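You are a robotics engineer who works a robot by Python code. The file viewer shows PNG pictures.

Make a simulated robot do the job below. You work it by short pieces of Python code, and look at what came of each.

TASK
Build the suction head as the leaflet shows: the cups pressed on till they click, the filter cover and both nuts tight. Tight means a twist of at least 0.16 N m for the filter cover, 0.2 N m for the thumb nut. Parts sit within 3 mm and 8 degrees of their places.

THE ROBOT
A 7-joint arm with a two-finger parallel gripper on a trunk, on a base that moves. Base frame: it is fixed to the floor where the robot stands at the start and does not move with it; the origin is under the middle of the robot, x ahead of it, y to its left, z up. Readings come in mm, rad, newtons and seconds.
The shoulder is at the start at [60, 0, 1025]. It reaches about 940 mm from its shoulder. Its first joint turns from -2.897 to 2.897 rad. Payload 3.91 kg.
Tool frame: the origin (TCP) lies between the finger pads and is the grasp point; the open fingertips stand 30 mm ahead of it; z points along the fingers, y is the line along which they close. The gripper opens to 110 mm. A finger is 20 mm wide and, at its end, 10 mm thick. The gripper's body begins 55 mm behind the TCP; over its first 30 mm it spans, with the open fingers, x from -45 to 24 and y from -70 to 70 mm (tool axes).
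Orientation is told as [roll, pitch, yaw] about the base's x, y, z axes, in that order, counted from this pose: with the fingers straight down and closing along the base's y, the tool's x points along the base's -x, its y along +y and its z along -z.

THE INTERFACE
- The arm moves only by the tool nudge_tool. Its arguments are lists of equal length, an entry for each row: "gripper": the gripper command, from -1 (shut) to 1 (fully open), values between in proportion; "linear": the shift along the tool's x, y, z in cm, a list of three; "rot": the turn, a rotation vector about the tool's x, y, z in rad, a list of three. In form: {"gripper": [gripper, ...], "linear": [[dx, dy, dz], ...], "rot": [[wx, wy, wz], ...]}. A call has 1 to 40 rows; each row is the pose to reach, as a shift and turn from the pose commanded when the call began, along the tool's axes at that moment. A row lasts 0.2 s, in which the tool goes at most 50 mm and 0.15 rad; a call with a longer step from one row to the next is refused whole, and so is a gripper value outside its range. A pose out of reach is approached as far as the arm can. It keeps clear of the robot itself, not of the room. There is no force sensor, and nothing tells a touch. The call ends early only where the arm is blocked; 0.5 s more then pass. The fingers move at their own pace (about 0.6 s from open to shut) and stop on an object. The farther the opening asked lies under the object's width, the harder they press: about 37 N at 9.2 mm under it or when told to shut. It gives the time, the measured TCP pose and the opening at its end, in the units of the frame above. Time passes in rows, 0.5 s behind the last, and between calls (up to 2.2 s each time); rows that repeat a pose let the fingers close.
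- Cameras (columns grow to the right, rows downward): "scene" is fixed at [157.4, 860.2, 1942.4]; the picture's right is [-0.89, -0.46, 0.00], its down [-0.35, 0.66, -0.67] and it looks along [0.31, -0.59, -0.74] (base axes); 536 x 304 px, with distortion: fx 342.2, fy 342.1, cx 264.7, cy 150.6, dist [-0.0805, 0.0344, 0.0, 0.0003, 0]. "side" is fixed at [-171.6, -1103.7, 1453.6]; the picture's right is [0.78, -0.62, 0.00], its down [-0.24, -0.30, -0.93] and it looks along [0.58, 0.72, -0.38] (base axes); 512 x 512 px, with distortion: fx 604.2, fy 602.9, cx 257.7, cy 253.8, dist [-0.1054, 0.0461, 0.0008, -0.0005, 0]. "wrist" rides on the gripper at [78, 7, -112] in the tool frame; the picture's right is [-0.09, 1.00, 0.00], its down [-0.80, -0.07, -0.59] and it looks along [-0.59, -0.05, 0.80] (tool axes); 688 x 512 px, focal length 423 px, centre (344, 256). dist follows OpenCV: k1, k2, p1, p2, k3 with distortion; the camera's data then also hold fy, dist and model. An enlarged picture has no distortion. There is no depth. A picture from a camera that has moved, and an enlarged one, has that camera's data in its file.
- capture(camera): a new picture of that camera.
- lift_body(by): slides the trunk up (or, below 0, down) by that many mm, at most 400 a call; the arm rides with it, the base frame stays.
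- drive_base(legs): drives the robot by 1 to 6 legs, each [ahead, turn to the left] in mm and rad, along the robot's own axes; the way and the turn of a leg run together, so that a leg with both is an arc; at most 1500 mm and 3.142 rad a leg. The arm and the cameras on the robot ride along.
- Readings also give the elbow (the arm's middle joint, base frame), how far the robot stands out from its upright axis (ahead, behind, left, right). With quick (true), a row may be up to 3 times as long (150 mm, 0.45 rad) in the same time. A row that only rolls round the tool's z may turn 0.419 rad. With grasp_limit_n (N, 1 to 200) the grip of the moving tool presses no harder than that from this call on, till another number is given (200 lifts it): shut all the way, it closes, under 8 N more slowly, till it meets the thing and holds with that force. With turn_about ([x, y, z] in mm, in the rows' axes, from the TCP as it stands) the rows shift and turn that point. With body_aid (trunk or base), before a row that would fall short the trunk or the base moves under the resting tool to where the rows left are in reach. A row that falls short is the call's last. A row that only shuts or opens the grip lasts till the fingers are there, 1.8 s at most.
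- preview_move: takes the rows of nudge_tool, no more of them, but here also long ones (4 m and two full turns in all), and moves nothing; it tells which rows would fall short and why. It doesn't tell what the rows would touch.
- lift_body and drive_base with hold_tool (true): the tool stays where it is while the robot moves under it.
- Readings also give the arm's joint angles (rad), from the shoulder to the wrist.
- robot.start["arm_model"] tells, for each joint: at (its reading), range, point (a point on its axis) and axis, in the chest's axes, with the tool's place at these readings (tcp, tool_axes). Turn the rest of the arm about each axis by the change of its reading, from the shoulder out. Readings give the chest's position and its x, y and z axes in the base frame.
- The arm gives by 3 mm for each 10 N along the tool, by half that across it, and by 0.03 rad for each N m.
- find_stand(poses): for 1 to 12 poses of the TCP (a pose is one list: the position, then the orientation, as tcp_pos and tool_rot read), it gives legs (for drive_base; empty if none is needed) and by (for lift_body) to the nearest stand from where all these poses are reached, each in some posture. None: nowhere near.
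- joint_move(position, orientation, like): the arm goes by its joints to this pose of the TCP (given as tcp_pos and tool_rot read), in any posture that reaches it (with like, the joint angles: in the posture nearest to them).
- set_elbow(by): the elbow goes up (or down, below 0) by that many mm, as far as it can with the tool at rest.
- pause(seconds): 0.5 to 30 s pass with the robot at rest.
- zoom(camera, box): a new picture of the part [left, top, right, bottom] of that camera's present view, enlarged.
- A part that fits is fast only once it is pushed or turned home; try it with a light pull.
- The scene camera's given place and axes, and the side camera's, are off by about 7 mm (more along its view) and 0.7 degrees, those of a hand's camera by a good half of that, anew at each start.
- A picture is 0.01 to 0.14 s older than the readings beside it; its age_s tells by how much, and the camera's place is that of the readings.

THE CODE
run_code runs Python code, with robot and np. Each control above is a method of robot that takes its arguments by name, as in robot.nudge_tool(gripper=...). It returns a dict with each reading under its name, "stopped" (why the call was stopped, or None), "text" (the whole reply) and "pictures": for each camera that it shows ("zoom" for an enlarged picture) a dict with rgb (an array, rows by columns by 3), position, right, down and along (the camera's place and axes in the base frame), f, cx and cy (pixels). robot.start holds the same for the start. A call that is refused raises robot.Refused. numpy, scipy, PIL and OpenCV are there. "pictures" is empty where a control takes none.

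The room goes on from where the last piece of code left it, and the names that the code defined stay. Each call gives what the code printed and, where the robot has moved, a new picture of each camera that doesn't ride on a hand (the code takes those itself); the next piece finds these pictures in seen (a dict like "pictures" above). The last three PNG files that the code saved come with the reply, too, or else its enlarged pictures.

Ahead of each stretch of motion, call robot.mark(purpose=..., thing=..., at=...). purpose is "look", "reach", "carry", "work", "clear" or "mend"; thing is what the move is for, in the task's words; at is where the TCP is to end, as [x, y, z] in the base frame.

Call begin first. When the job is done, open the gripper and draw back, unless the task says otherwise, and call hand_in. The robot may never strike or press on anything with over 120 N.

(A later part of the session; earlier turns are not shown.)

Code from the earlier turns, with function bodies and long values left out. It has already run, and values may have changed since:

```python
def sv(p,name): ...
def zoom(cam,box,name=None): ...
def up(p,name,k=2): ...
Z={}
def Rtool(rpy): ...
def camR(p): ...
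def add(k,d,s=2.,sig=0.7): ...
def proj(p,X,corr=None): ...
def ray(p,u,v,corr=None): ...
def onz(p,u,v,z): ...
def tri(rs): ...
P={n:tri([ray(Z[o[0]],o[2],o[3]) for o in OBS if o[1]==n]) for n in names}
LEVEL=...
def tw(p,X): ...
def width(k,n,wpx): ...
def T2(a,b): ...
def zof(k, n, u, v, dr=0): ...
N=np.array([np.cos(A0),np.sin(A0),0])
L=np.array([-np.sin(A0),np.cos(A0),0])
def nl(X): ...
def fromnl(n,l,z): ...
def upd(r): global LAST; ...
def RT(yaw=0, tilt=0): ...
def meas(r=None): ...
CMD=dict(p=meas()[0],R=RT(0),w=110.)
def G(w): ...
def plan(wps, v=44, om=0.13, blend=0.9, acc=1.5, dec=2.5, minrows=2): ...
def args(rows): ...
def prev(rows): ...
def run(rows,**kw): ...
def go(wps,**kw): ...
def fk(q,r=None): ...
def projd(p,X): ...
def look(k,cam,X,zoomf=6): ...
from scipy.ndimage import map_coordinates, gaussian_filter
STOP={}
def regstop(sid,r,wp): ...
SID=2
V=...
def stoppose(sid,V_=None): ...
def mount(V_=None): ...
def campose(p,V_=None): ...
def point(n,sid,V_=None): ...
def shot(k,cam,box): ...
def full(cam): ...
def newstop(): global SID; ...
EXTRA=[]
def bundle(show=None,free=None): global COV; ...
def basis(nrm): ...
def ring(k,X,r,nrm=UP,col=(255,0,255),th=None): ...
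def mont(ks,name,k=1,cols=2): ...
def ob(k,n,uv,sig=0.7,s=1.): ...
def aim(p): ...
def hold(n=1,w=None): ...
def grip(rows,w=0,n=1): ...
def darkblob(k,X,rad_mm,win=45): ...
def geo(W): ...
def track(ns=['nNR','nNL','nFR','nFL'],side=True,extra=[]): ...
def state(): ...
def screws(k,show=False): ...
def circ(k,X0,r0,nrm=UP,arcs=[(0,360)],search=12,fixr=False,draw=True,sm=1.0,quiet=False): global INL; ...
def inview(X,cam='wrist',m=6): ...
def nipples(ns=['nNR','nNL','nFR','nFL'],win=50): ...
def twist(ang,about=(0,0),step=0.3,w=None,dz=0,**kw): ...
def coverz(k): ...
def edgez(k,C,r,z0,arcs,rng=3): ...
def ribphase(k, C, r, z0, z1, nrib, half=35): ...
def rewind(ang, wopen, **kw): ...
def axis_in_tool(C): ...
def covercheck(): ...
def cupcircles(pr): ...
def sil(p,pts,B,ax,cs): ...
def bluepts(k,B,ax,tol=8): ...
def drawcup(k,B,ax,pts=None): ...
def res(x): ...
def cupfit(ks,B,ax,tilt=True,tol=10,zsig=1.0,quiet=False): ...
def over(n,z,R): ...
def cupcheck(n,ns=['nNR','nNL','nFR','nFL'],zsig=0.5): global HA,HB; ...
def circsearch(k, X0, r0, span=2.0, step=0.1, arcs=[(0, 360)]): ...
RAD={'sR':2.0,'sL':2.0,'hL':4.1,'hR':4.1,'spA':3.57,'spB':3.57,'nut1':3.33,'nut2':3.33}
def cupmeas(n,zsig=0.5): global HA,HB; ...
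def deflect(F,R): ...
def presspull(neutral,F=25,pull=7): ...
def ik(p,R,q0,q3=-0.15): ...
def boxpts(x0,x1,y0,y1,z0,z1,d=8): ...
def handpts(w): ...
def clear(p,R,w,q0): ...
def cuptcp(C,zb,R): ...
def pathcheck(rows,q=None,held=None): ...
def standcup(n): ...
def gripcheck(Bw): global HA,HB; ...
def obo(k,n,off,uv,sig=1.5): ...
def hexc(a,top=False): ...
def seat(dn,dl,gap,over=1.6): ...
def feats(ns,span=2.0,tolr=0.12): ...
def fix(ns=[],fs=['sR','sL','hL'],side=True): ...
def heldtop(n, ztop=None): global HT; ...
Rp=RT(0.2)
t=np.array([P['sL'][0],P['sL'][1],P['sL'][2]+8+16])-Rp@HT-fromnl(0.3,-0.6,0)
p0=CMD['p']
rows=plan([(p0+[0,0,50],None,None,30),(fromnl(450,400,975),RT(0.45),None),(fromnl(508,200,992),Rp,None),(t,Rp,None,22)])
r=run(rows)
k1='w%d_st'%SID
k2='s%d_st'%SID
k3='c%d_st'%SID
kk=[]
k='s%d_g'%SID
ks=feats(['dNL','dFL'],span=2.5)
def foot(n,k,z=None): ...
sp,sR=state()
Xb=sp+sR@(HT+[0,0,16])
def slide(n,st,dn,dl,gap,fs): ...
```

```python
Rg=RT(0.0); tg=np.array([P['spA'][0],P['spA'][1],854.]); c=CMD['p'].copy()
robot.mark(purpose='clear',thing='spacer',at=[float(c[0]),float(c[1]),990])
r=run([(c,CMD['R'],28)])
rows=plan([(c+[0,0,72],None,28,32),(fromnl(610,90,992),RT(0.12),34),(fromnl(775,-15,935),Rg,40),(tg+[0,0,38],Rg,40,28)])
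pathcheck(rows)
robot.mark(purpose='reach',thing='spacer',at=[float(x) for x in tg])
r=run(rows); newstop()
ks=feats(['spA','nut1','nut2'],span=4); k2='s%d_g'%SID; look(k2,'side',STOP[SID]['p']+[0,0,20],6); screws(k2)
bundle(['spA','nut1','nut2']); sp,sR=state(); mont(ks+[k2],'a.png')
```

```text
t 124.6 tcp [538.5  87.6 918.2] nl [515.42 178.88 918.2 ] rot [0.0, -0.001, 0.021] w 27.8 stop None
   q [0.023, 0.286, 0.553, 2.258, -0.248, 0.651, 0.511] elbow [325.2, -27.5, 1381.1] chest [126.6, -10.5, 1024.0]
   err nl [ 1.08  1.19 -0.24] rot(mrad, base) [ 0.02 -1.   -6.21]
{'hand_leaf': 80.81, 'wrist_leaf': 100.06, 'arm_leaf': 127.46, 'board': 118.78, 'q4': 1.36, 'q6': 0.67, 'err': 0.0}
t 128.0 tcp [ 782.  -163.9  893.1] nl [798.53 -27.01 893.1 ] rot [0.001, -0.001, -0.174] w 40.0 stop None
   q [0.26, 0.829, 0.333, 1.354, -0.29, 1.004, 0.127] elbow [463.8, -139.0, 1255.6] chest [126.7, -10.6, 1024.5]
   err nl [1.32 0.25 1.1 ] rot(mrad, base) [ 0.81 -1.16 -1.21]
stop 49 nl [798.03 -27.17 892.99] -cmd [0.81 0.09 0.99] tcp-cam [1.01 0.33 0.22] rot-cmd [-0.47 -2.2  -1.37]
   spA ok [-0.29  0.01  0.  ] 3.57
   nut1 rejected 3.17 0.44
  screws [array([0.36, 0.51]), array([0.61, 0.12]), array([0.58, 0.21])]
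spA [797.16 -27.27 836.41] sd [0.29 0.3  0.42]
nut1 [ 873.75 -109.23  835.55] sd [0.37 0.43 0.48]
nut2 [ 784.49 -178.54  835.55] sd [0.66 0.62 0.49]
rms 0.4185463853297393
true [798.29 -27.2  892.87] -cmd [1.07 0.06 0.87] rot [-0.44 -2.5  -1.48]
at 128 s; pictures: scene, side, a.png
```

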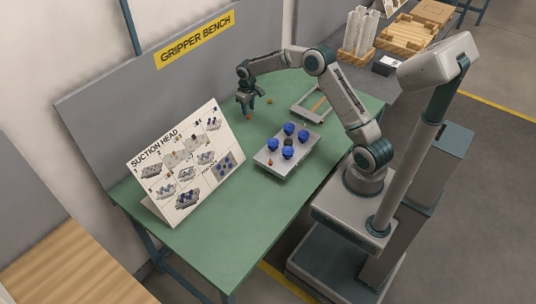

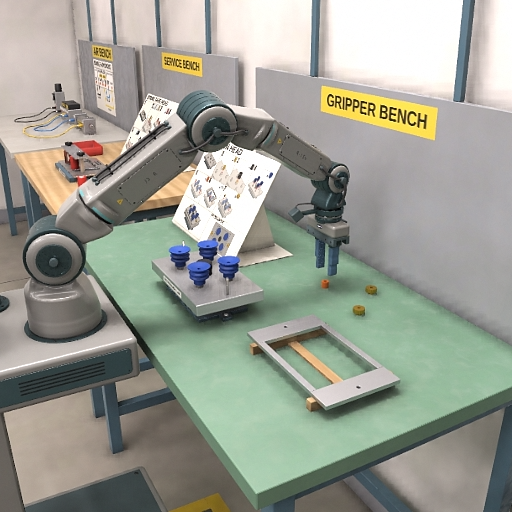

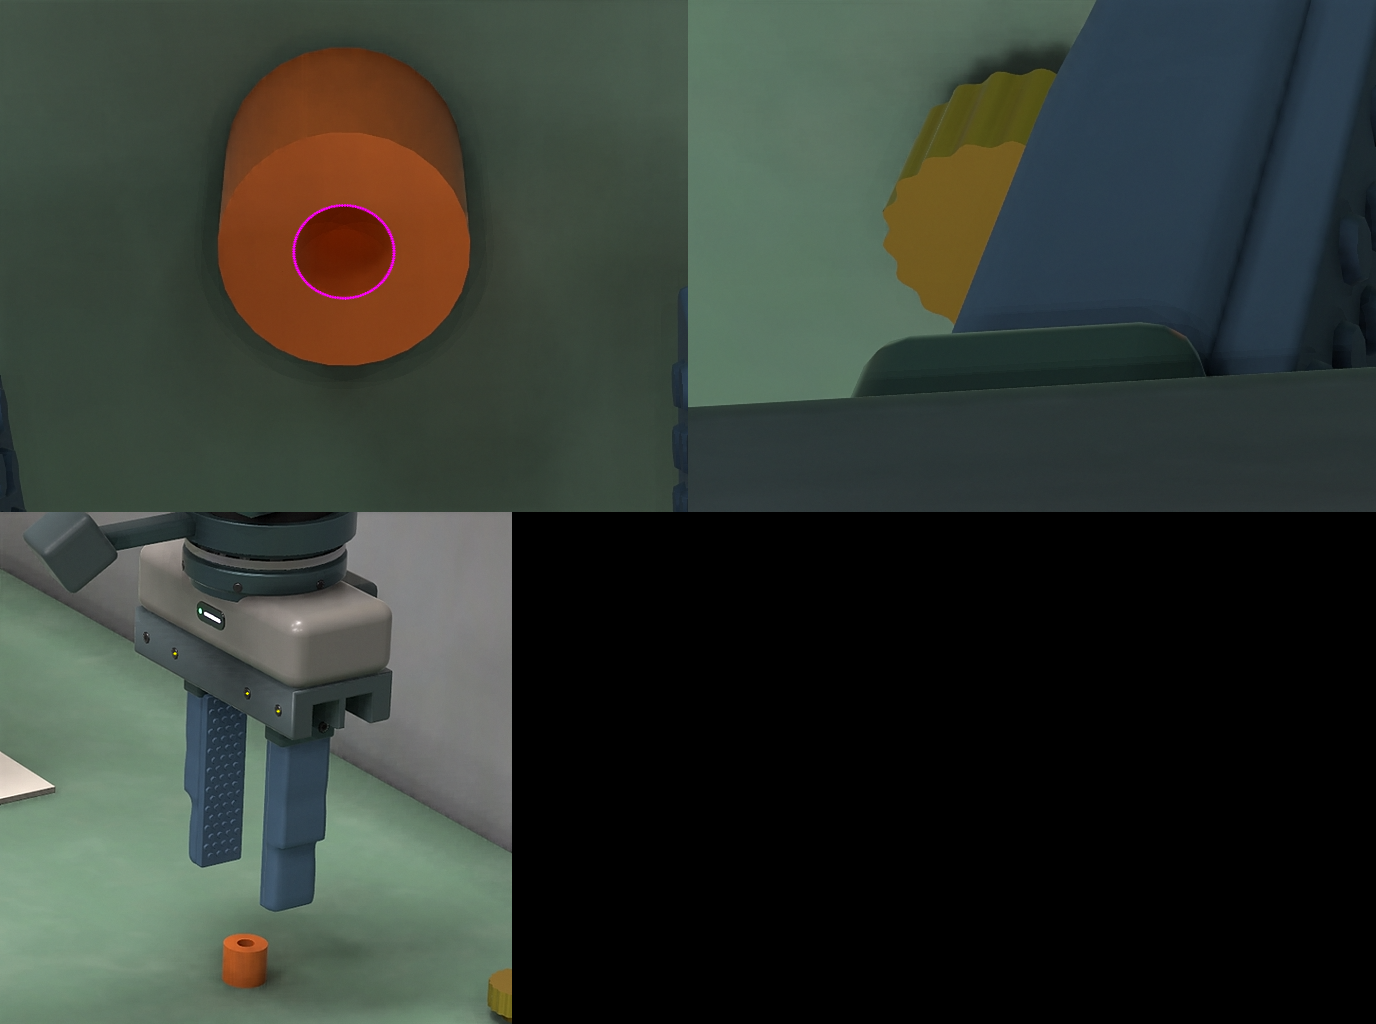

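```python
t=np.array([P['spA'][0],P['spA'][1],854.5])-fromnl(0.8,-0.2,0.6)
r=run(grip(plan([(t+[0,0,16],None,32),(t,None,28)],v=18,blend=0.4))); newstop(); state()
k,X=heldtop('spA',P['spA'][2]); mont([k],'c.png')
assert 15<r['gripper_width']<19
Rp=RT(0.0); t=np.array([P['sR'][0],P['sR'][1],P['sR'][2]+8+16])-Rp@HT-fromnl(0.6,-0.6,0.3); p0=CMD['p']
rows=plan([(p0+[0,0,50],None,None,30),(fromnl(690,-55,975),None,None),(fromnl(545,-68,990),Rp,None),(t,Rp,None,22)])
robot.mark(purpose='carry',thing='spacer',at=[float(t[0]),float(t[1]),918.5])
r=run(rows)
def overstud(n,st,fs,h=16,usefoot=True):
    newstop(); k1='w%d_st'%SID; look(k1,'wrist',P[st]-[0,0,18],5); ks=feats(fs,span=2.5)
    kg='s%d_g'%SID; look(kg,'side',STOP[SID]['p']+[0,0,20],6); screws(kg)
    if usefoot: foot(st,k1)
    bundle(); sp,sR=state(); k,X=heldtop(n)
    k2='s%d_st'%SID; look(k2,'side',P[st]+[0,0,5],10); k3='c%d_st'%SID; look(k3,'scene',P[st]+[0,0,5],10)
    Xb=sp+sR@(HT+[0,0,h]); d=nl(Xb-P[st]); print('bottom - stud top',d)
    mont([k,k1,k2,k3],'a.png'); return d
d=overstud('spA','sR',['dNR','dFR','hL'])
```

```text
t 129.9 tcp [ 781.7 -163.2  854.3] nl [798.12 -26.37 854.3 ] rot [0.001, 0.001, -0.174] w 17.3 stop None
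   q [0.251, 0.883, 0.314, 1.372, -0.302, 0.935, 0.136] elbow [477.9, -141.8, 1236.5] chest [126.7, -10.6, 1024.5]
   err nl [1.76 0.7  0.4 ] rot(mrad, base) [ 1.16  0.81 -1.21]
stop 50 nl [798.42 -27.51 854.45] -cmd [ 2.06 -0.43  0.55] tcp-cam [-0.59  2.27 -0.3 ] rot-cmd [ 0.59 -0.82 -1.58]
true [798.42 -27.51 854.45] -cmd [ 2.06 -0.43  0.55] rot [ 0.59 -0.82 -1.58]
held top in tool [ 0.31  0.02 18.05] r 3.57 inl 0.96
t 132.8 tcp [ 497.1 -154.6  965.8] nl [516.28 -66.83 965.8 ] rot [0.001, 0.001, -0.174] w 16.6 stop None
   q [0.567, 0.091, 0.354, 2.3, -0.045, 0.756, -0.182] elbow [247.5, -58.3, 1402.0] chest [126.7, -10.7, 1024.5]
   err nl [ 0.96 -0.8  -0.07] rot(mrad, base) [ 1.16  0.81 -1.21]
stop 51 nl [516.02 -66.84 965.63] -cmd [ 0.7  -0.81 -0.23] tcp-cam [0.52 0.02 0.33] rot-cmd [-0.15 -0.51 -1.9 ]
   dNR ok [ 0.15 -0.77  0.  ] 3.97
   dFR ok [-0.11 -0.75  0.  ] 3.96
   hL ok [ 0.18 -0.41  0.  ] 3.86
  screws [array([-2.48, -1.68]), array([-2.32, -1.59]), array([-1.87, -1.63])]
w51_st circle nl [515.75 -67.14 884.37] r 3.00 uv 338.6 160.3 inliers 0.86
rms 0.4187869529944313
true [515.65 -66.28 966.08] -cmd [ 0.33 -0.24  0.21] rot [ 0.24 -0.94 -2.53]
held top in tool [ 0.32  0.03 18.05] r 3.57 inl 1.00
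bottom - stud top [-0.25  0.39  7.9 ]
at 133 s; pictures: scene, side, c.png, a.png
```

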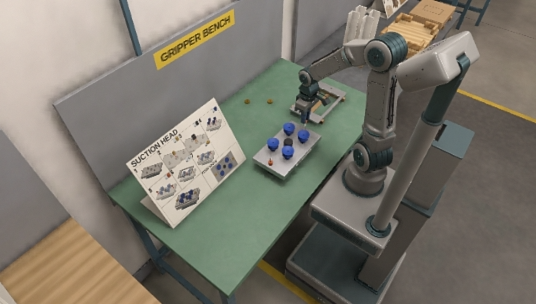

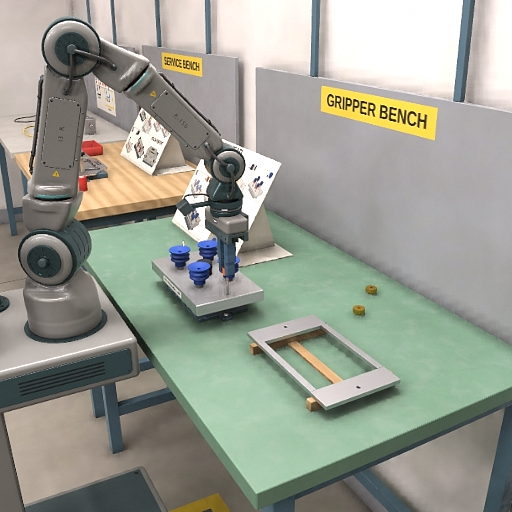

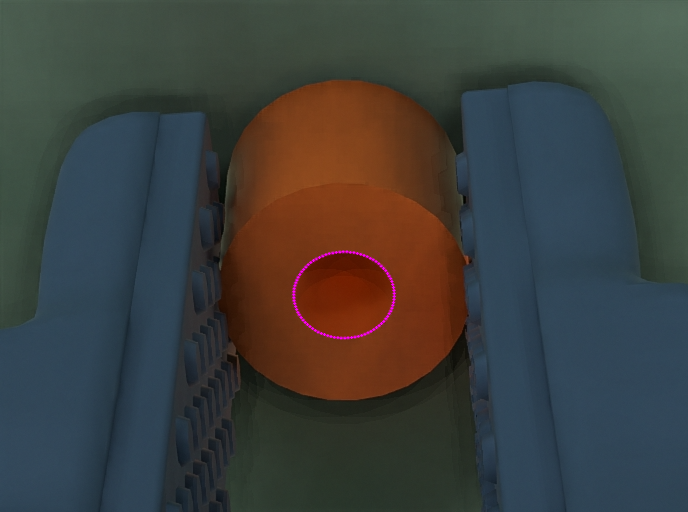

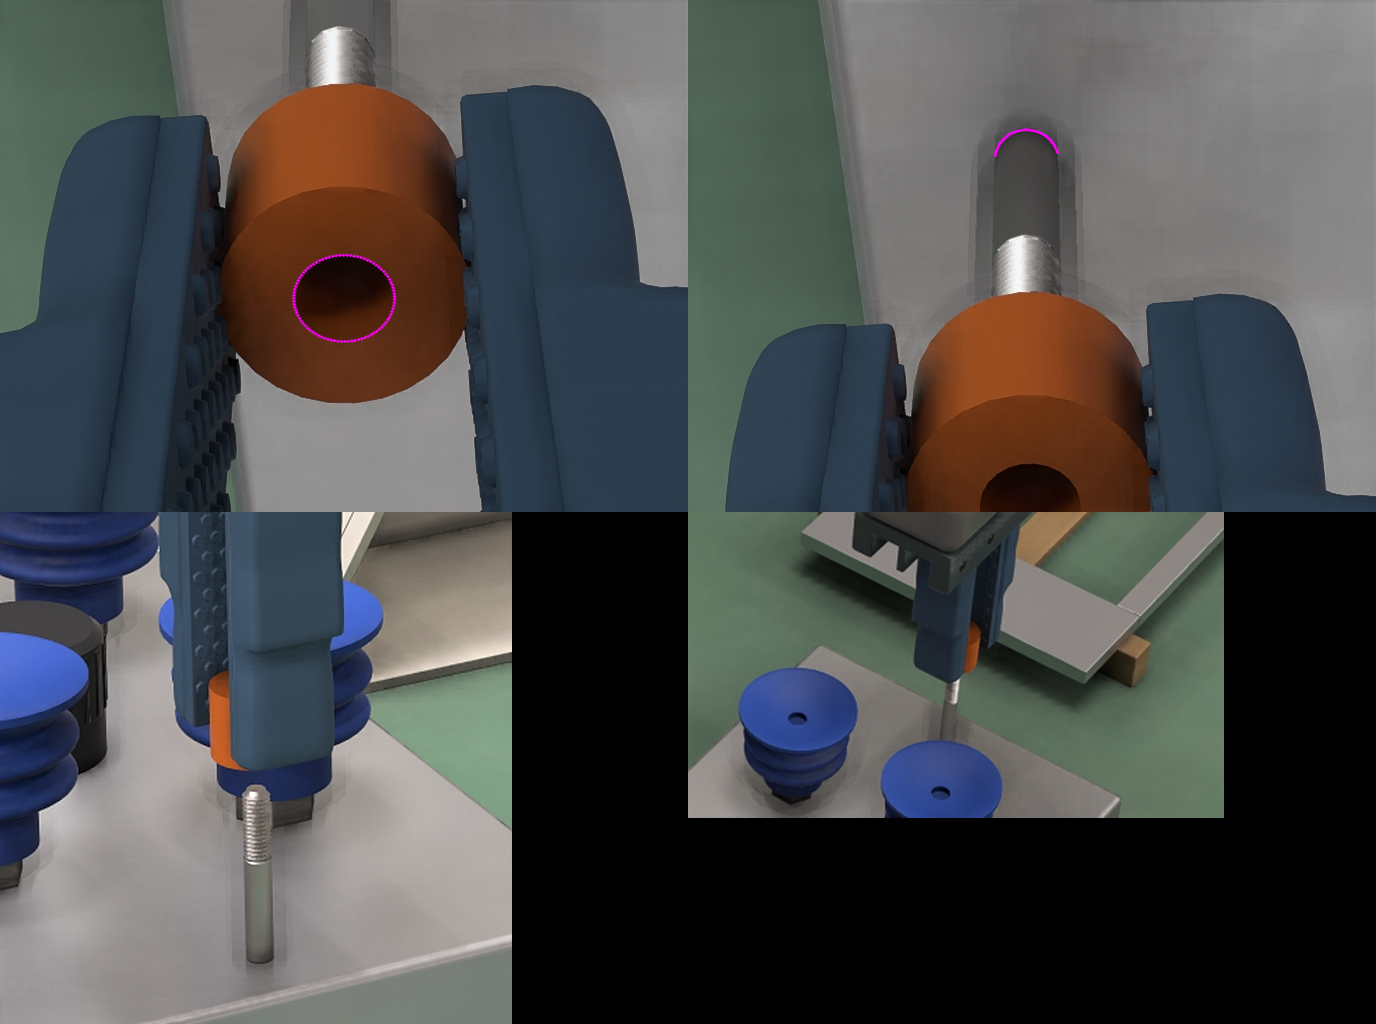

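```python
print(slide('spA','sR',0.05,-0.25,7.9,['dNR','dFR','hL']))
look('sf_1','side',P['hL'],5);look('sf_2','side',P['hR'],5);look('sf_3','side',P['fNR'],10);look('sf_4','side',P['fNL']-L*40,10)
mont(['sf_1','sf_2','sf_3','sf_4'],'b.png',1.3)
for n,uv in dict(wNL=(1085,301),wNR=(277,361),wFL=(1097,760),wFR=(395,805)).items(): print(n,nl(onz(Z['w1_frame'],uv[0]/2,uv[1]/2,P['hL'][2])))
for n in ['hL','hR','fNL','fFL','fNR','fFR']: print(n,nl(P[n]))
```

```text
t 134.0 tcp [ 497.8 -154.1  952.1] nl [516.88 -66.22 952.1 ] rot [0.001, 0.002, -0.176] w 16.6 stop None
   q [0.562, 0.122, 0.351, 2.314, -0.065, 0.714, -0.166] elbow [257.0, -69.7, 1396.6] chest [126.7, -10.7, 1024.5]
   err nl [ 1.51  0.07 -0.37] rot(mrad, base) [ 1.33  1.8  -3.21]
stop 52 nl [516.33 -66.53 952.15] -cmd [ 0.96 -0.24 -0.32] tcp-cam [ 1.1   0.62 -0.09] rot-cmd [ 0.32  1.06 -1.77]
   dNR ok [0.04 0.61 0.  ] 3.98
   dFR ok [-0.07  0.56  0.  ] 3.97
   hL ok [-0.2   0.72  0.  ] 3.85
  screws [array([0.28, 0.49]), array([0.47, 0.36]), array([0.44, 0.34])]
rms 0.41523270766694814
true [516.28 -67.11 952.24] -cmd [ 0.91 -0.83 -0.22] rot [ 0.16  0.39 -1.56]
held top in tool [ 0.32  0.03 18.05] r 3.57 inl 1.00
bottom - stud top [ 0.34 -0.47 -5.92]
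t 135.5 tcp [ 497.1 -155.1  917.9] nl [516.36 -67.32 917.9 ] rot [0.001, 0.002, -0.176] w 16.6 stop None
   q [0.539, 0.201, 0.333, 2.351, -0.115, 0.604, -0.117] elbow [280.7, -85.3, 1389.1] chest [126.6, -10.6, 1024.5]
   err nl [ 1.2  -1.32 -0.27] rot(mrad, base) [ 1.33  1.8  -3.21]
stop 53 nl [515.91 -66.77 918.18] -cmd [ 0.75 -0.77  0.01] tcp-cam [ 0.9  -1.1  -0.56] rot-cmd [-0.02 -0.01 -2.62]
   dNR ok [0.01 0.32 0.  ] 3.98
   dFR rejected 3.92 0.42
   hL ok [-0.07  0.33  0.  ] 3.87
  screws [array([ 0.4 , -0.05]), array([ 0.54, -0.42]), array([ 0.6 , -0.33])]
rms 0.4135939997125464
true [515.9  -67.11 918.29] -cmd [ 0.73 -1.11  0.12] rot [ 0.07  0.35 -2.13]
held top in tool [ 0.3   0.04 18.05] r 3.60 inl 0.66
bottom [515.59 -67.07 884.24] - stud [ -0.03  -0.47 -39.87]
True
wNL [ 518.11 -222.91  847.99]
wNR [ 518.17 -406.23  847.99]
wFL [ 652.88 -223.22  847.99]
wFR [ 653.03 -406.53  847.99]
hL [ 585.43 -192.63  847.99]
hR [ 585.4  -436.44  848.02]
fNL [ 505.97 -174.72  847.98]
fFL [ 664.85 -174.69  847.99]
fNR [ 505.87 -454.48  847.95]
fFR [ 664.85 -454.49  848.  ]
at 136 s; pictures: scene, side, a.png, b.png
```

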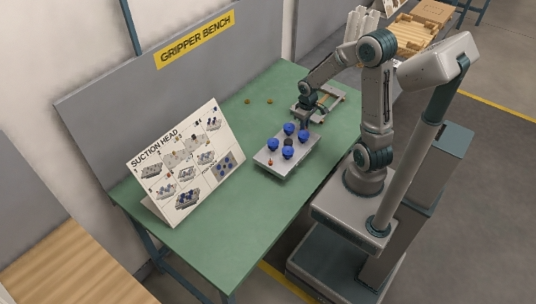

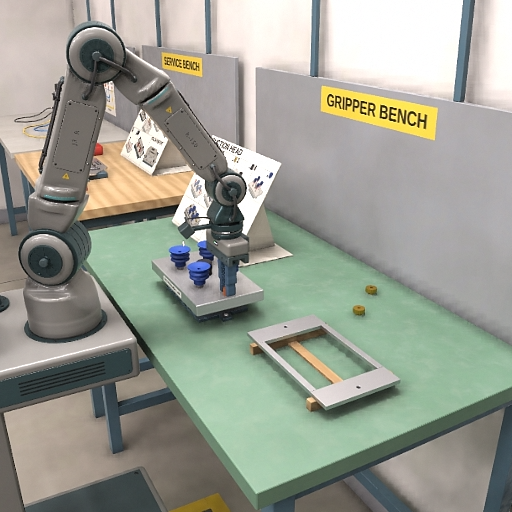

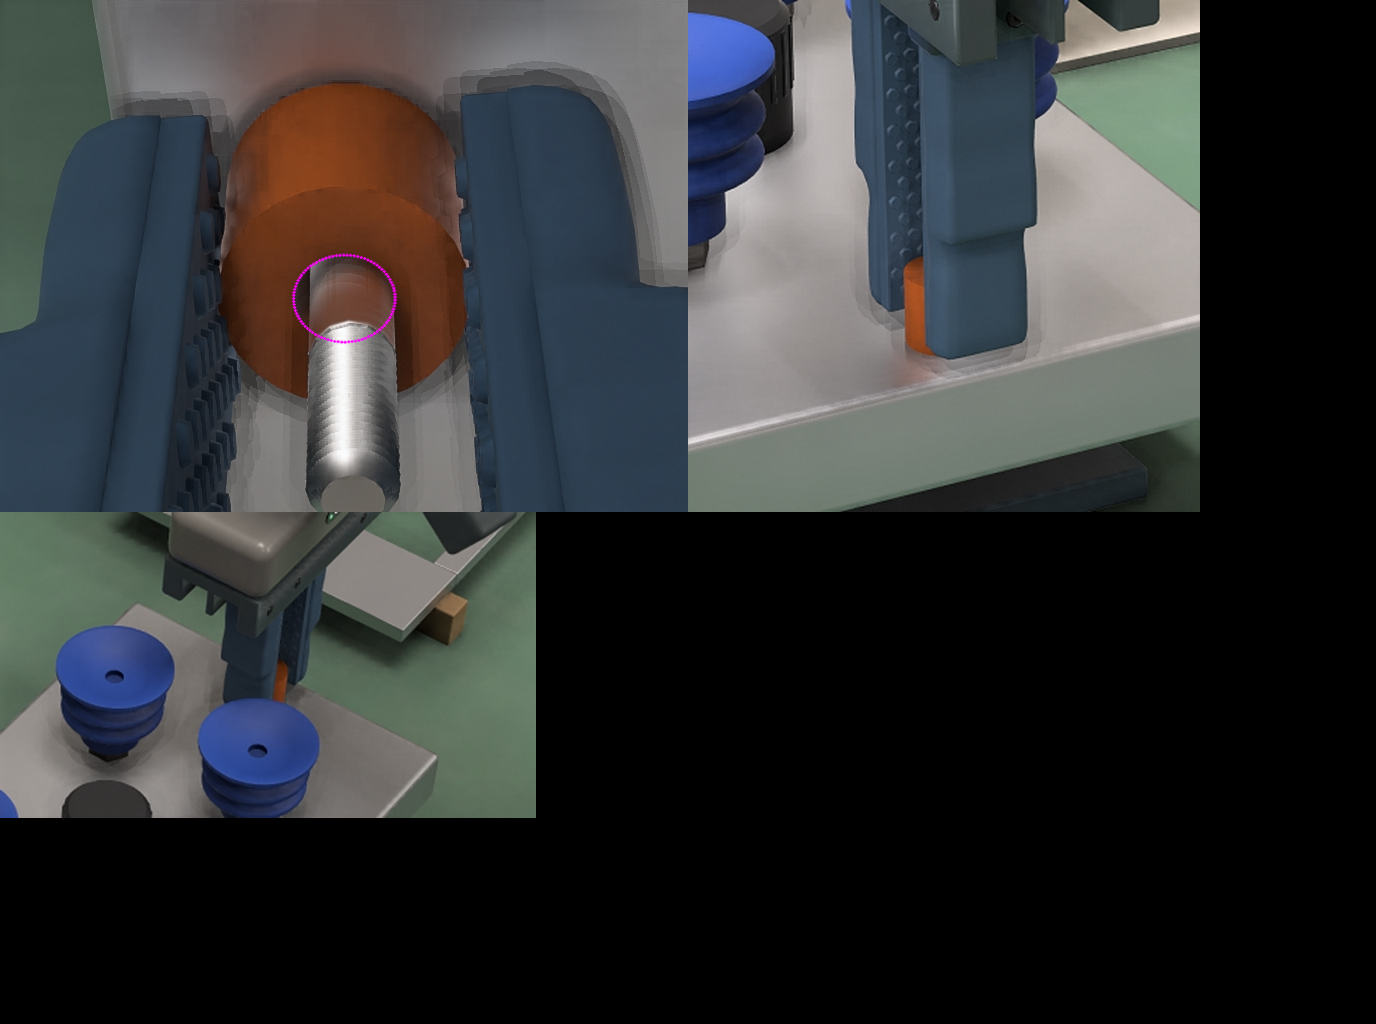

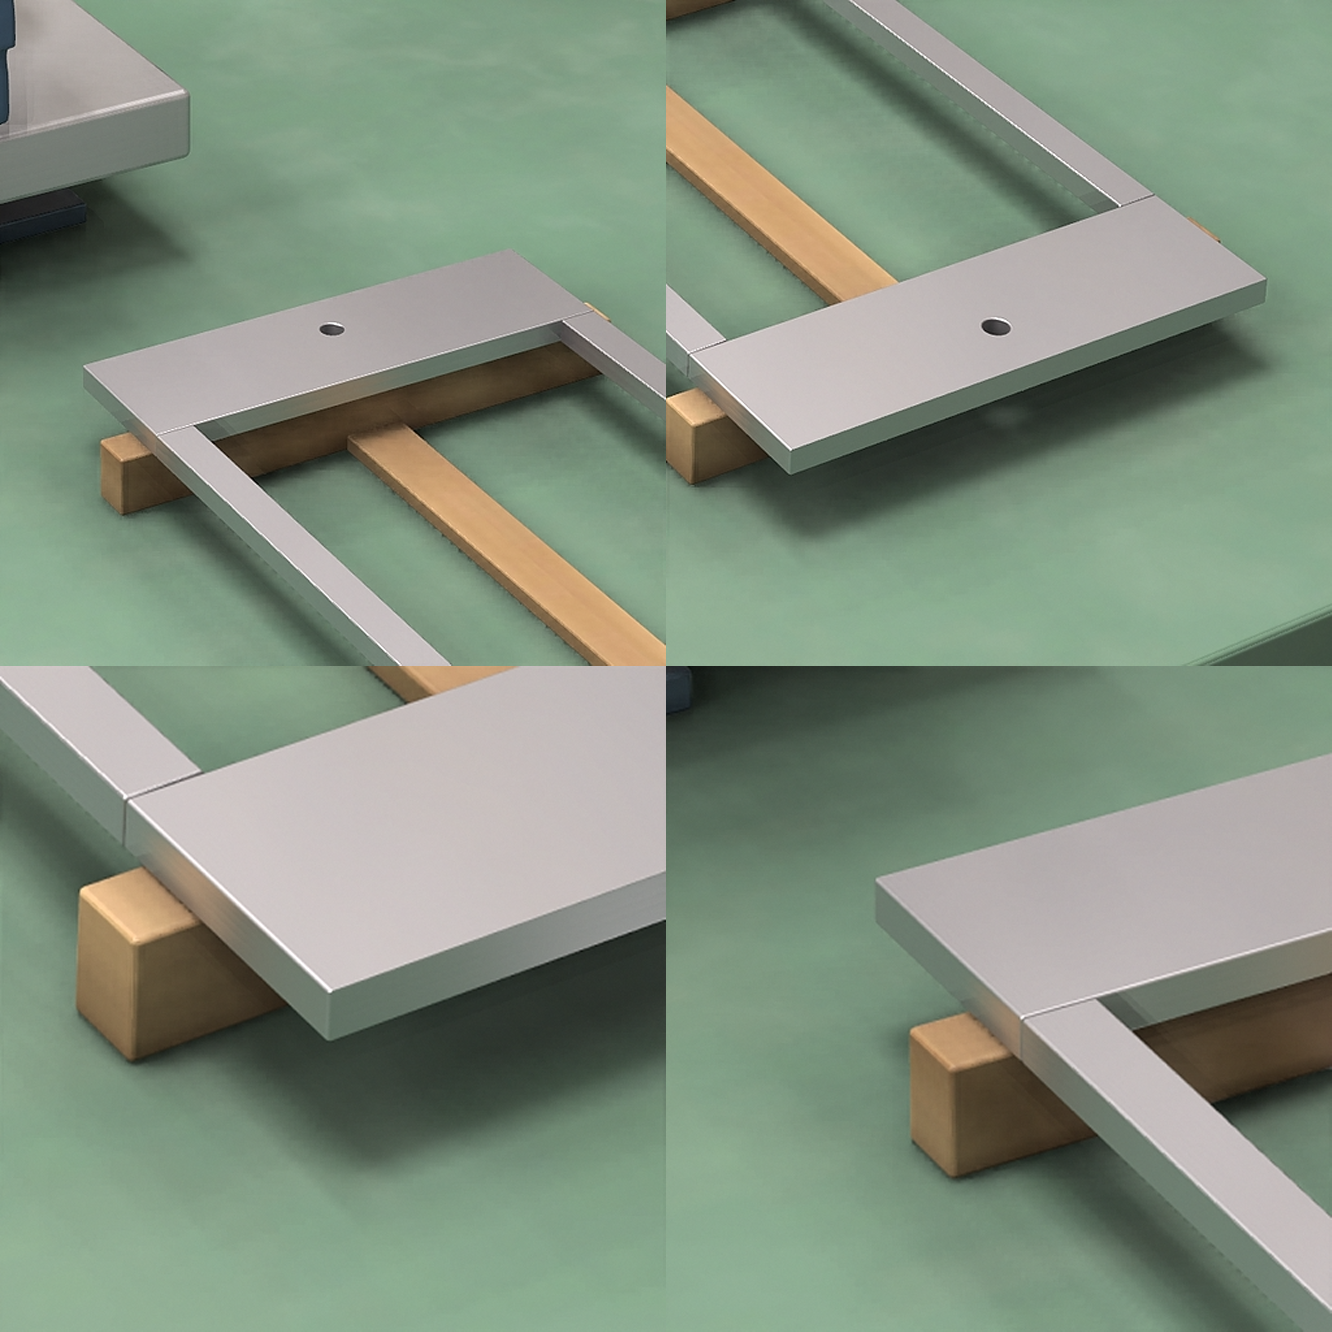

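```python
Rg=RT(0.0); tg=fromnl(585.4,-198.8,867); c=CMD['p'].copy()
robot.mark(purpose='clear',thing='spacer',at=[float(c[0]),float(c[1]),975])
r=run([(c,CMD['R'],28)])
rows=plan([(c+[0,0,55],None,30,30),(fromnl(545,-130,968),None,50),(tg+[0,0,65],Rg,66,35),(tg+[0,0,32],Rg,66,25)])
robot.mark(purpose='reach',thing='frame',at=[float(x) for x in tg])
r=run(rows); newstop()
ks=feats(['hL','sR'],span=3); k2='s%d_g'%SID; look(k2,'side',STOP[SID]['p']+[0,0,20],6); screws(k2)
bundle(['hL']); sp,sR=state(); mont(ks+[k2],'a.png'); up(full('wrist'),'b.png',1.5)
```

```text
t 136.1 tcp [ 497.2 -154.9  917.8] nl [516.43 -67.11 917.8 ] rot [0.001, 0.002, -0.176] w 27.9 stop None
   q [0.538, 0.201, 0.333, 2.351, -0.115, 0.604, -0.115] elbow [280.7, -85.3, 1389.1] chest [126.6, -10.6, 1024.5]
   err nl [ 1.26 -1.11 -0.37] rot(mrad, base) [ 1.33  1.8  -3.21]
t 138.6 tcp [ 541.  -298.2  899.6] nl [ 584.21 -200.75  899.6 ] rot [0.004, 0.002, -0.175] w 66.1 stop None
   q [0.712, 0.466, 0.274, 2.002, -0.187, 0.7, -0.321] elbow [321.7, -171.8, 1347.6] chest [126.5, -10.5, 1024.5]
   err nl [-1.19 -1.95  0.6 ] rot(mrad, base) [ 4.29  1.28 -2.22]
stop 54 nl [ 584.37 -200.52  899.28] -cmd [-1.03 -1.72  0.28] tcp-cam [-0.31 -0.44  0.65] rot-cmd [ 3.02  1.2  -2.41]
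   hL rejected 3.88 0.63
  screws [array([2.26, 2.97]), array([2.3, 3. ]), array([2.22, 3.02])]
hL [ 585.41 -192.61  848.01] sd [0.22 0.21 0.38]
rms 0.41117315523997294
true [ 584.76 -201.19  898.47] -cmd [-0.64 -2.39 -0.53] rot [ 3.09  1.22 -2.36]
at 139 s; pictures: scene, side, a.png, b.png
```

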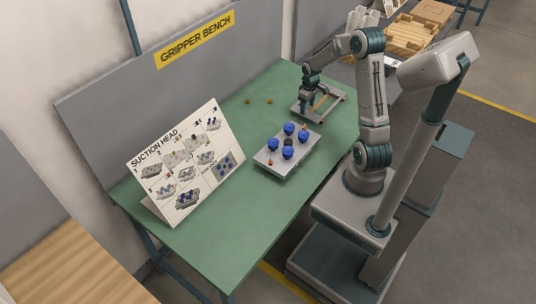

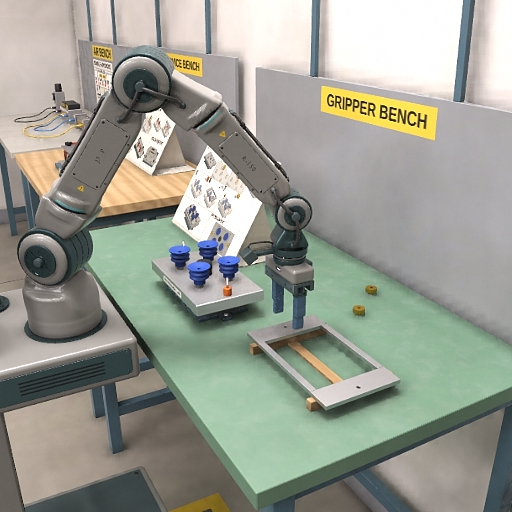

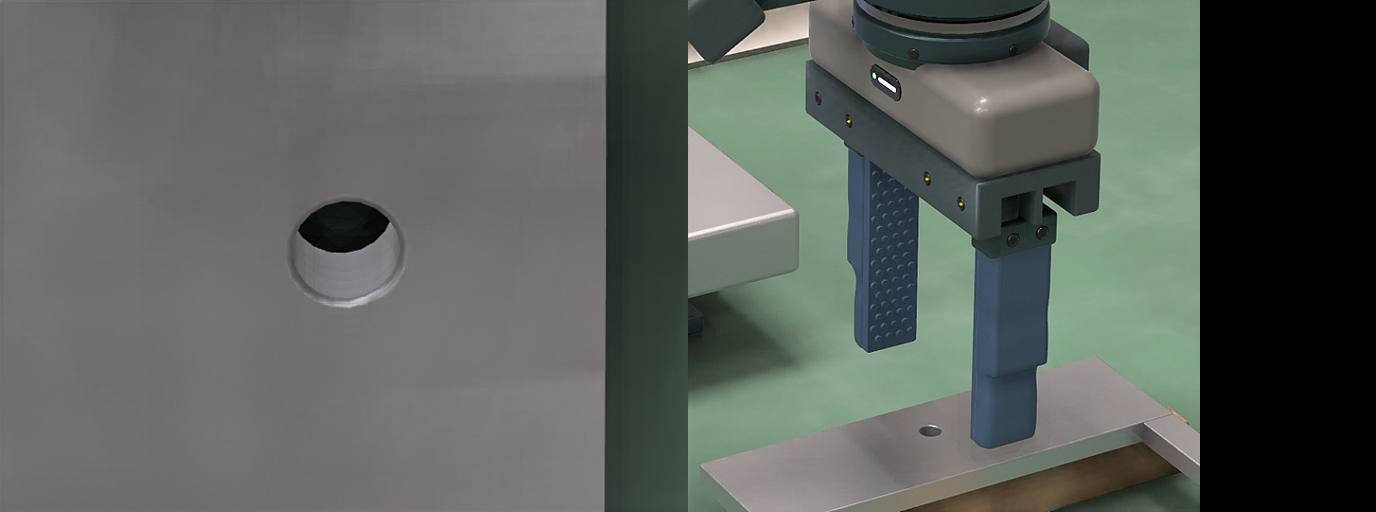

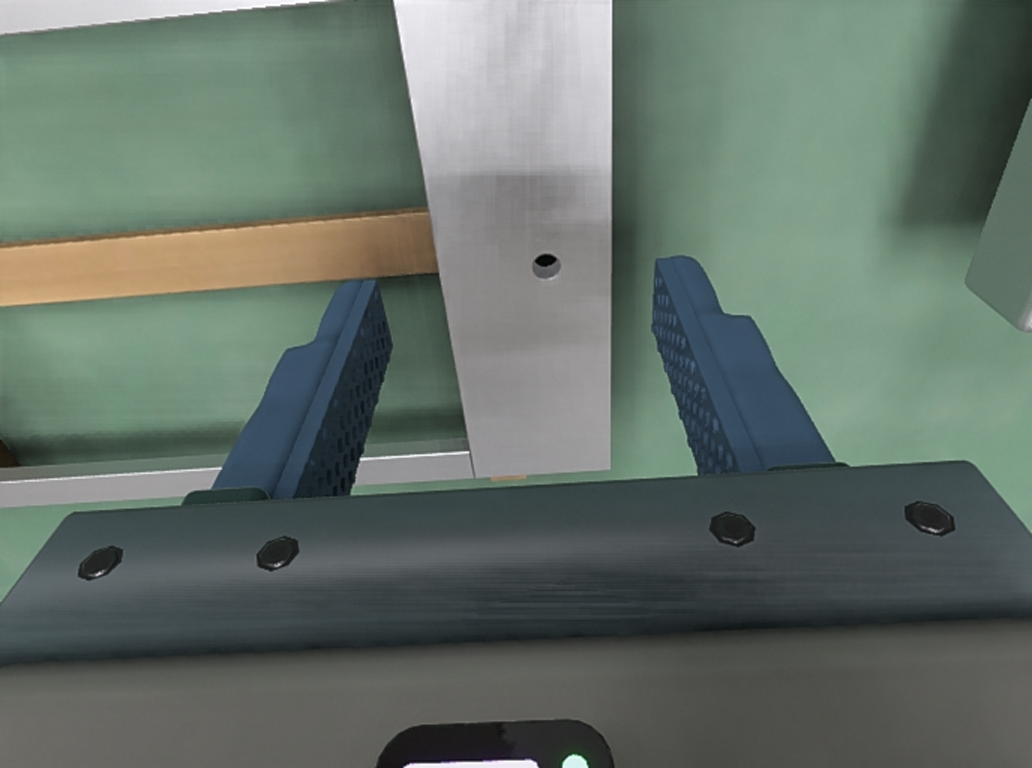

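```python
k='w%d_hL'%SID; ob(k,'hL',(347.5,253),1.2); bundle(['hL']); sp,sR=state()
p=full('wrist')
for uv in [(394,2),(473,476),(612,2),(611,468)]: print(nl(onz(p,uv[0]/1.5,uv[1]/1.5,P['hL'][2])))
t=fromnl(585.4,-198.8,867)-fromnl(-0.1,-1.5,0)
r=run(grip(plan([(t+[0,0,18],None,62),(t,None,58)],v=16,blend=0.4)),grasp_limit_n=200); newstop()
k='w%d_hL'%SID; look(k,'wrist',P['hL'],4); k2='s%d_g'%SID; look(k2,'side',STOP[SID]['p']+[0,0,20],6); screws(k2); bundle(); state()
ring(k,P['hL'],4.0)
k3='s%d_hR'%SID; look(k3,'side',P['hR'],10); ring(k3,P['hR'],4.0)
mont([k,k2,k3],'a.png'); up(full('wrist'),'b.png',1.5)
```

```text
hL [ 585.39 -192.64  848.01] sd [0.21 0.2  0.38]
rms 0.4111013318706937
true [ 585.01 -200.79  898.27] -cmd [-0.39 -1.99 -0.73] rot [ 3.21  1.05 -2.36]
[ 519.32 -222.19  848.01]
[ 663.67 -223.26  848.01]
[ 523.45 -174.77  848.01]
[ 664.05 -174.75  848.01]
t 140.9 tcp [ 542.9 -296.   866.5] nl [ 585.71 -198.25  866.5 ] rot [0.004, 0.002, -0.175] w 47.8 stop None
   q [0.688, 0.527, 0.25, 2.019, -0.213, 0.621, -0.295] elbow [339.9, -183.1, 1337.8] chest [126.6, -10.6, 1024.5]
   err nl [ 0.21 -0.95 -0.5 ] rot(mrad, base) [ 4.29  1.28 -2.22]
stop 55 nl [ 586.36 -198.48  866.31] -cmd [ 0.86 -1.18 -0.69] tcp-cam [-1.31  0.45  0.38] rot-cmd [ 3.05  0.16 -2.52]
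  screws [array([-3.07,  0.59]), array([-2.86,  0.65]), array([-2.51,  0.55])]
rms 0.4097502264485439
true [ 585.62 -198.11  866.12] -cmd [ 0.12 -0.81 -0.88] rot [ 3.01  0.   -2.72]
at 141 s; pictures: scene, side, a.png, b.png
```

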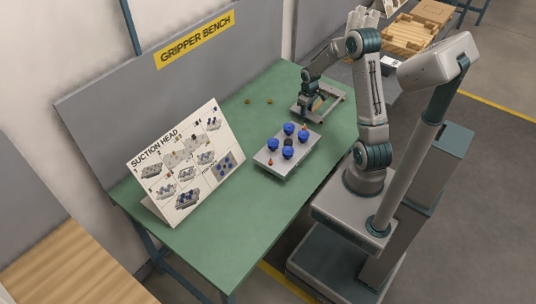

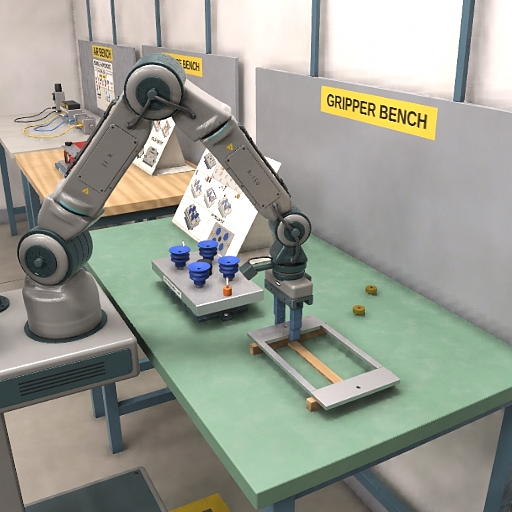

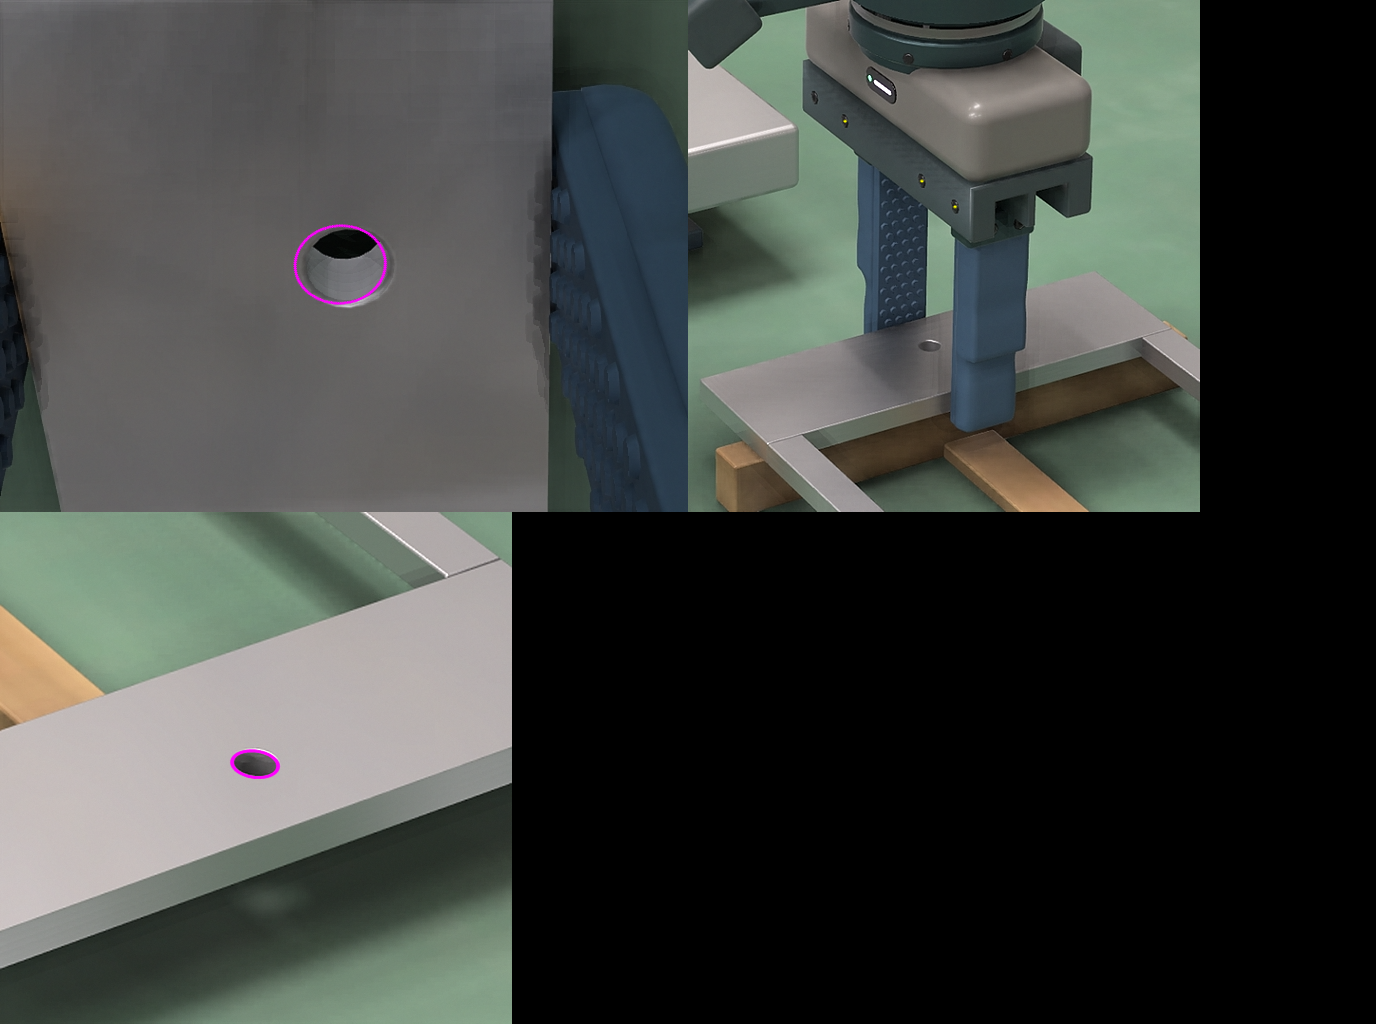

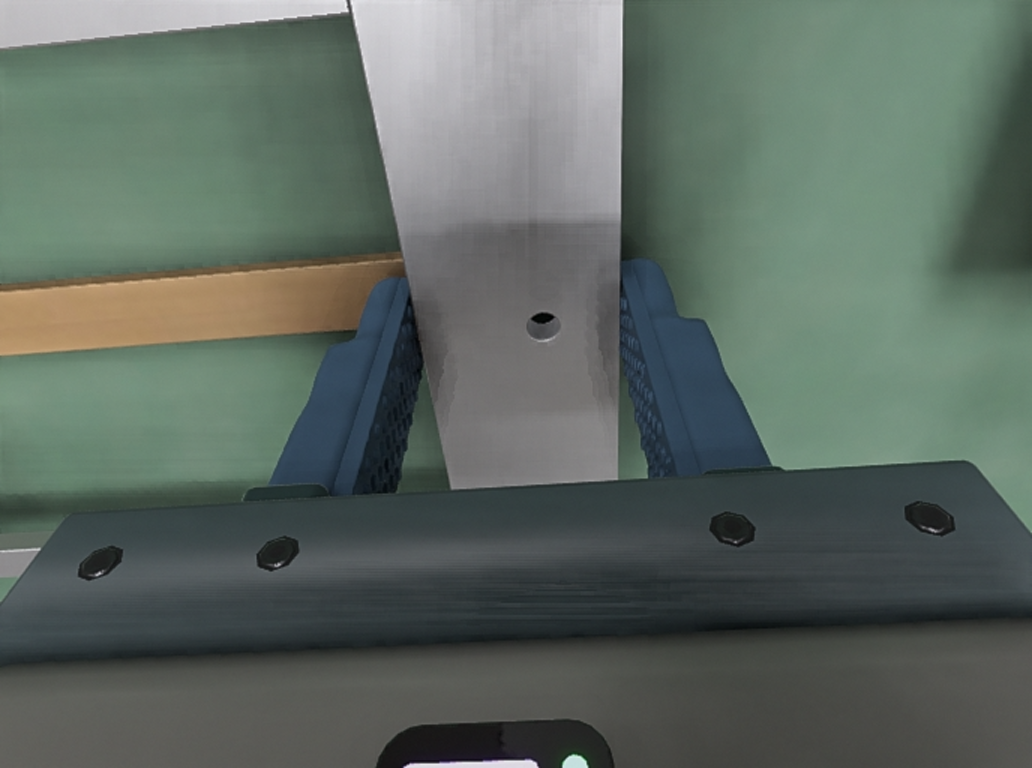

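```python
sp,sR=stoppose(SID); FL_T=sR.T@(onz(Z['w%d_hL'%SID],347.5,268,P['hL'][2])-sp); FR_T=sR.T@(P['hR']+L*0.5-sp); print(FL_T,FR_T)
robot.mark(purpose='carry',thing='frame',at=[float(x) for x in fromnl(515.7,171.4,926)])
c=CMD['p'].copy()
r=run(plan([(c+[0,0,15],None,None,10),(c+[0,0,105],None,None,22)],blend=0.6,acc=2)); newstop(); sp,sR=state()
def farhole(Xg,span=12,draw=True):
    rs=[];ks=[]
    for cam,pre in (('side','s'),('scene','c')):
        k='%s%d_hR'%(pre,SID); look(k,cam,Xg,10); ks.append(k); p=Z[k]
        g=gaussian_filter(p['rgb'].astype(float).mean(2),1.0); o,R=campose(p); rp=3.7*p['f']/((Xg-o)@R[:,2])
        d=gaussian_filter(g,rp*0.5)-gaussian_filter(g,rp*1.1); u,v=proj(p,Xg); yy,xx=np.mgrid[:g.shape[0],:g.shape[1]]+.5
        d[np.hypot(xx-u,yy-v)>span*rp/3.7]=1e9; j=np.unravel_index(d.argmin(),d.shape)
        X,r_,uv=circ(k,circsearch(k,onz(p,xx[j],yy[j],Xg[2]),3.85,1.5),3.85,search=3,fixr=True,sm=0.7,quiet=True); print('  ',cam,'inl %.2f'%INL,uv); rs.append(ray(p,*uv))
    X=tri(rs); print('far hole',nl(X),'miss',[round(float(np.linalg.norm(np.cross(X-o,d))),2) for o,d in rs]); return X,ks
XR,ks=farhole(sp+sR@FR_T-[0,0,4]); print('rigid prediction',nl(sp+sR@FR_T))
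k='w%d_hL'%SID; look(k,'wrist',sp+sR@FL_T,4); ring(k,sp+sR@FL_T,4.0)
k2='s%d_f'%SID; look(k2,'side',sp+sR@(FL_T+FR_T)/2,2.5)
mont(ks+[k,k2],'a.png')
```

```text
[-0.15  6.02 18.13] [  -0.45 -237.89   17.36]
t 143.0 tcp [ 544.  -295.1  972.2] nl [ 586.64 -197.18  972.2 ] rot [0.006, 0.004, -0.177] w 47.8 stop None
   q [0.728, 0.34, 0.295, 1.937, -0.12, 0.887, -0.37] elbow [293.3, -141.5, 1370.1] chest [126.8, -10.9, 1024.5]
   err nl [1.14 0.12 0.2 ] rot(mrad, base) [ 6.6   2.89 -4.22]
stop 56 nl [ 586.03 -197.71  972.2 ] -cmd [ 0.53 -0.41  0.2 ] tcp-cam [ 1.2   1.07 -0.01] rot-cmd [ 4.75  2.44 -4.04]
true [ 586.03 -197.71  972.2 ] -cmd [ 0.53 -0.41  0.2 ] rot [ 4.75  2.44 -4.04]
   side inl 0.93 (np.float64(260.1715421784337), np.float64(248.23599344564502))
   scene inl 1.00 (np.float64(266.7445895752318), np.float64(150.99101252356184))
far hole [ 586.13 -436.1   950.96] miss [0.09, 0.09]
rigid prediction [ 585.48 -435.51  953.71]
at 143 s; pictures: scene, side, a.png
```

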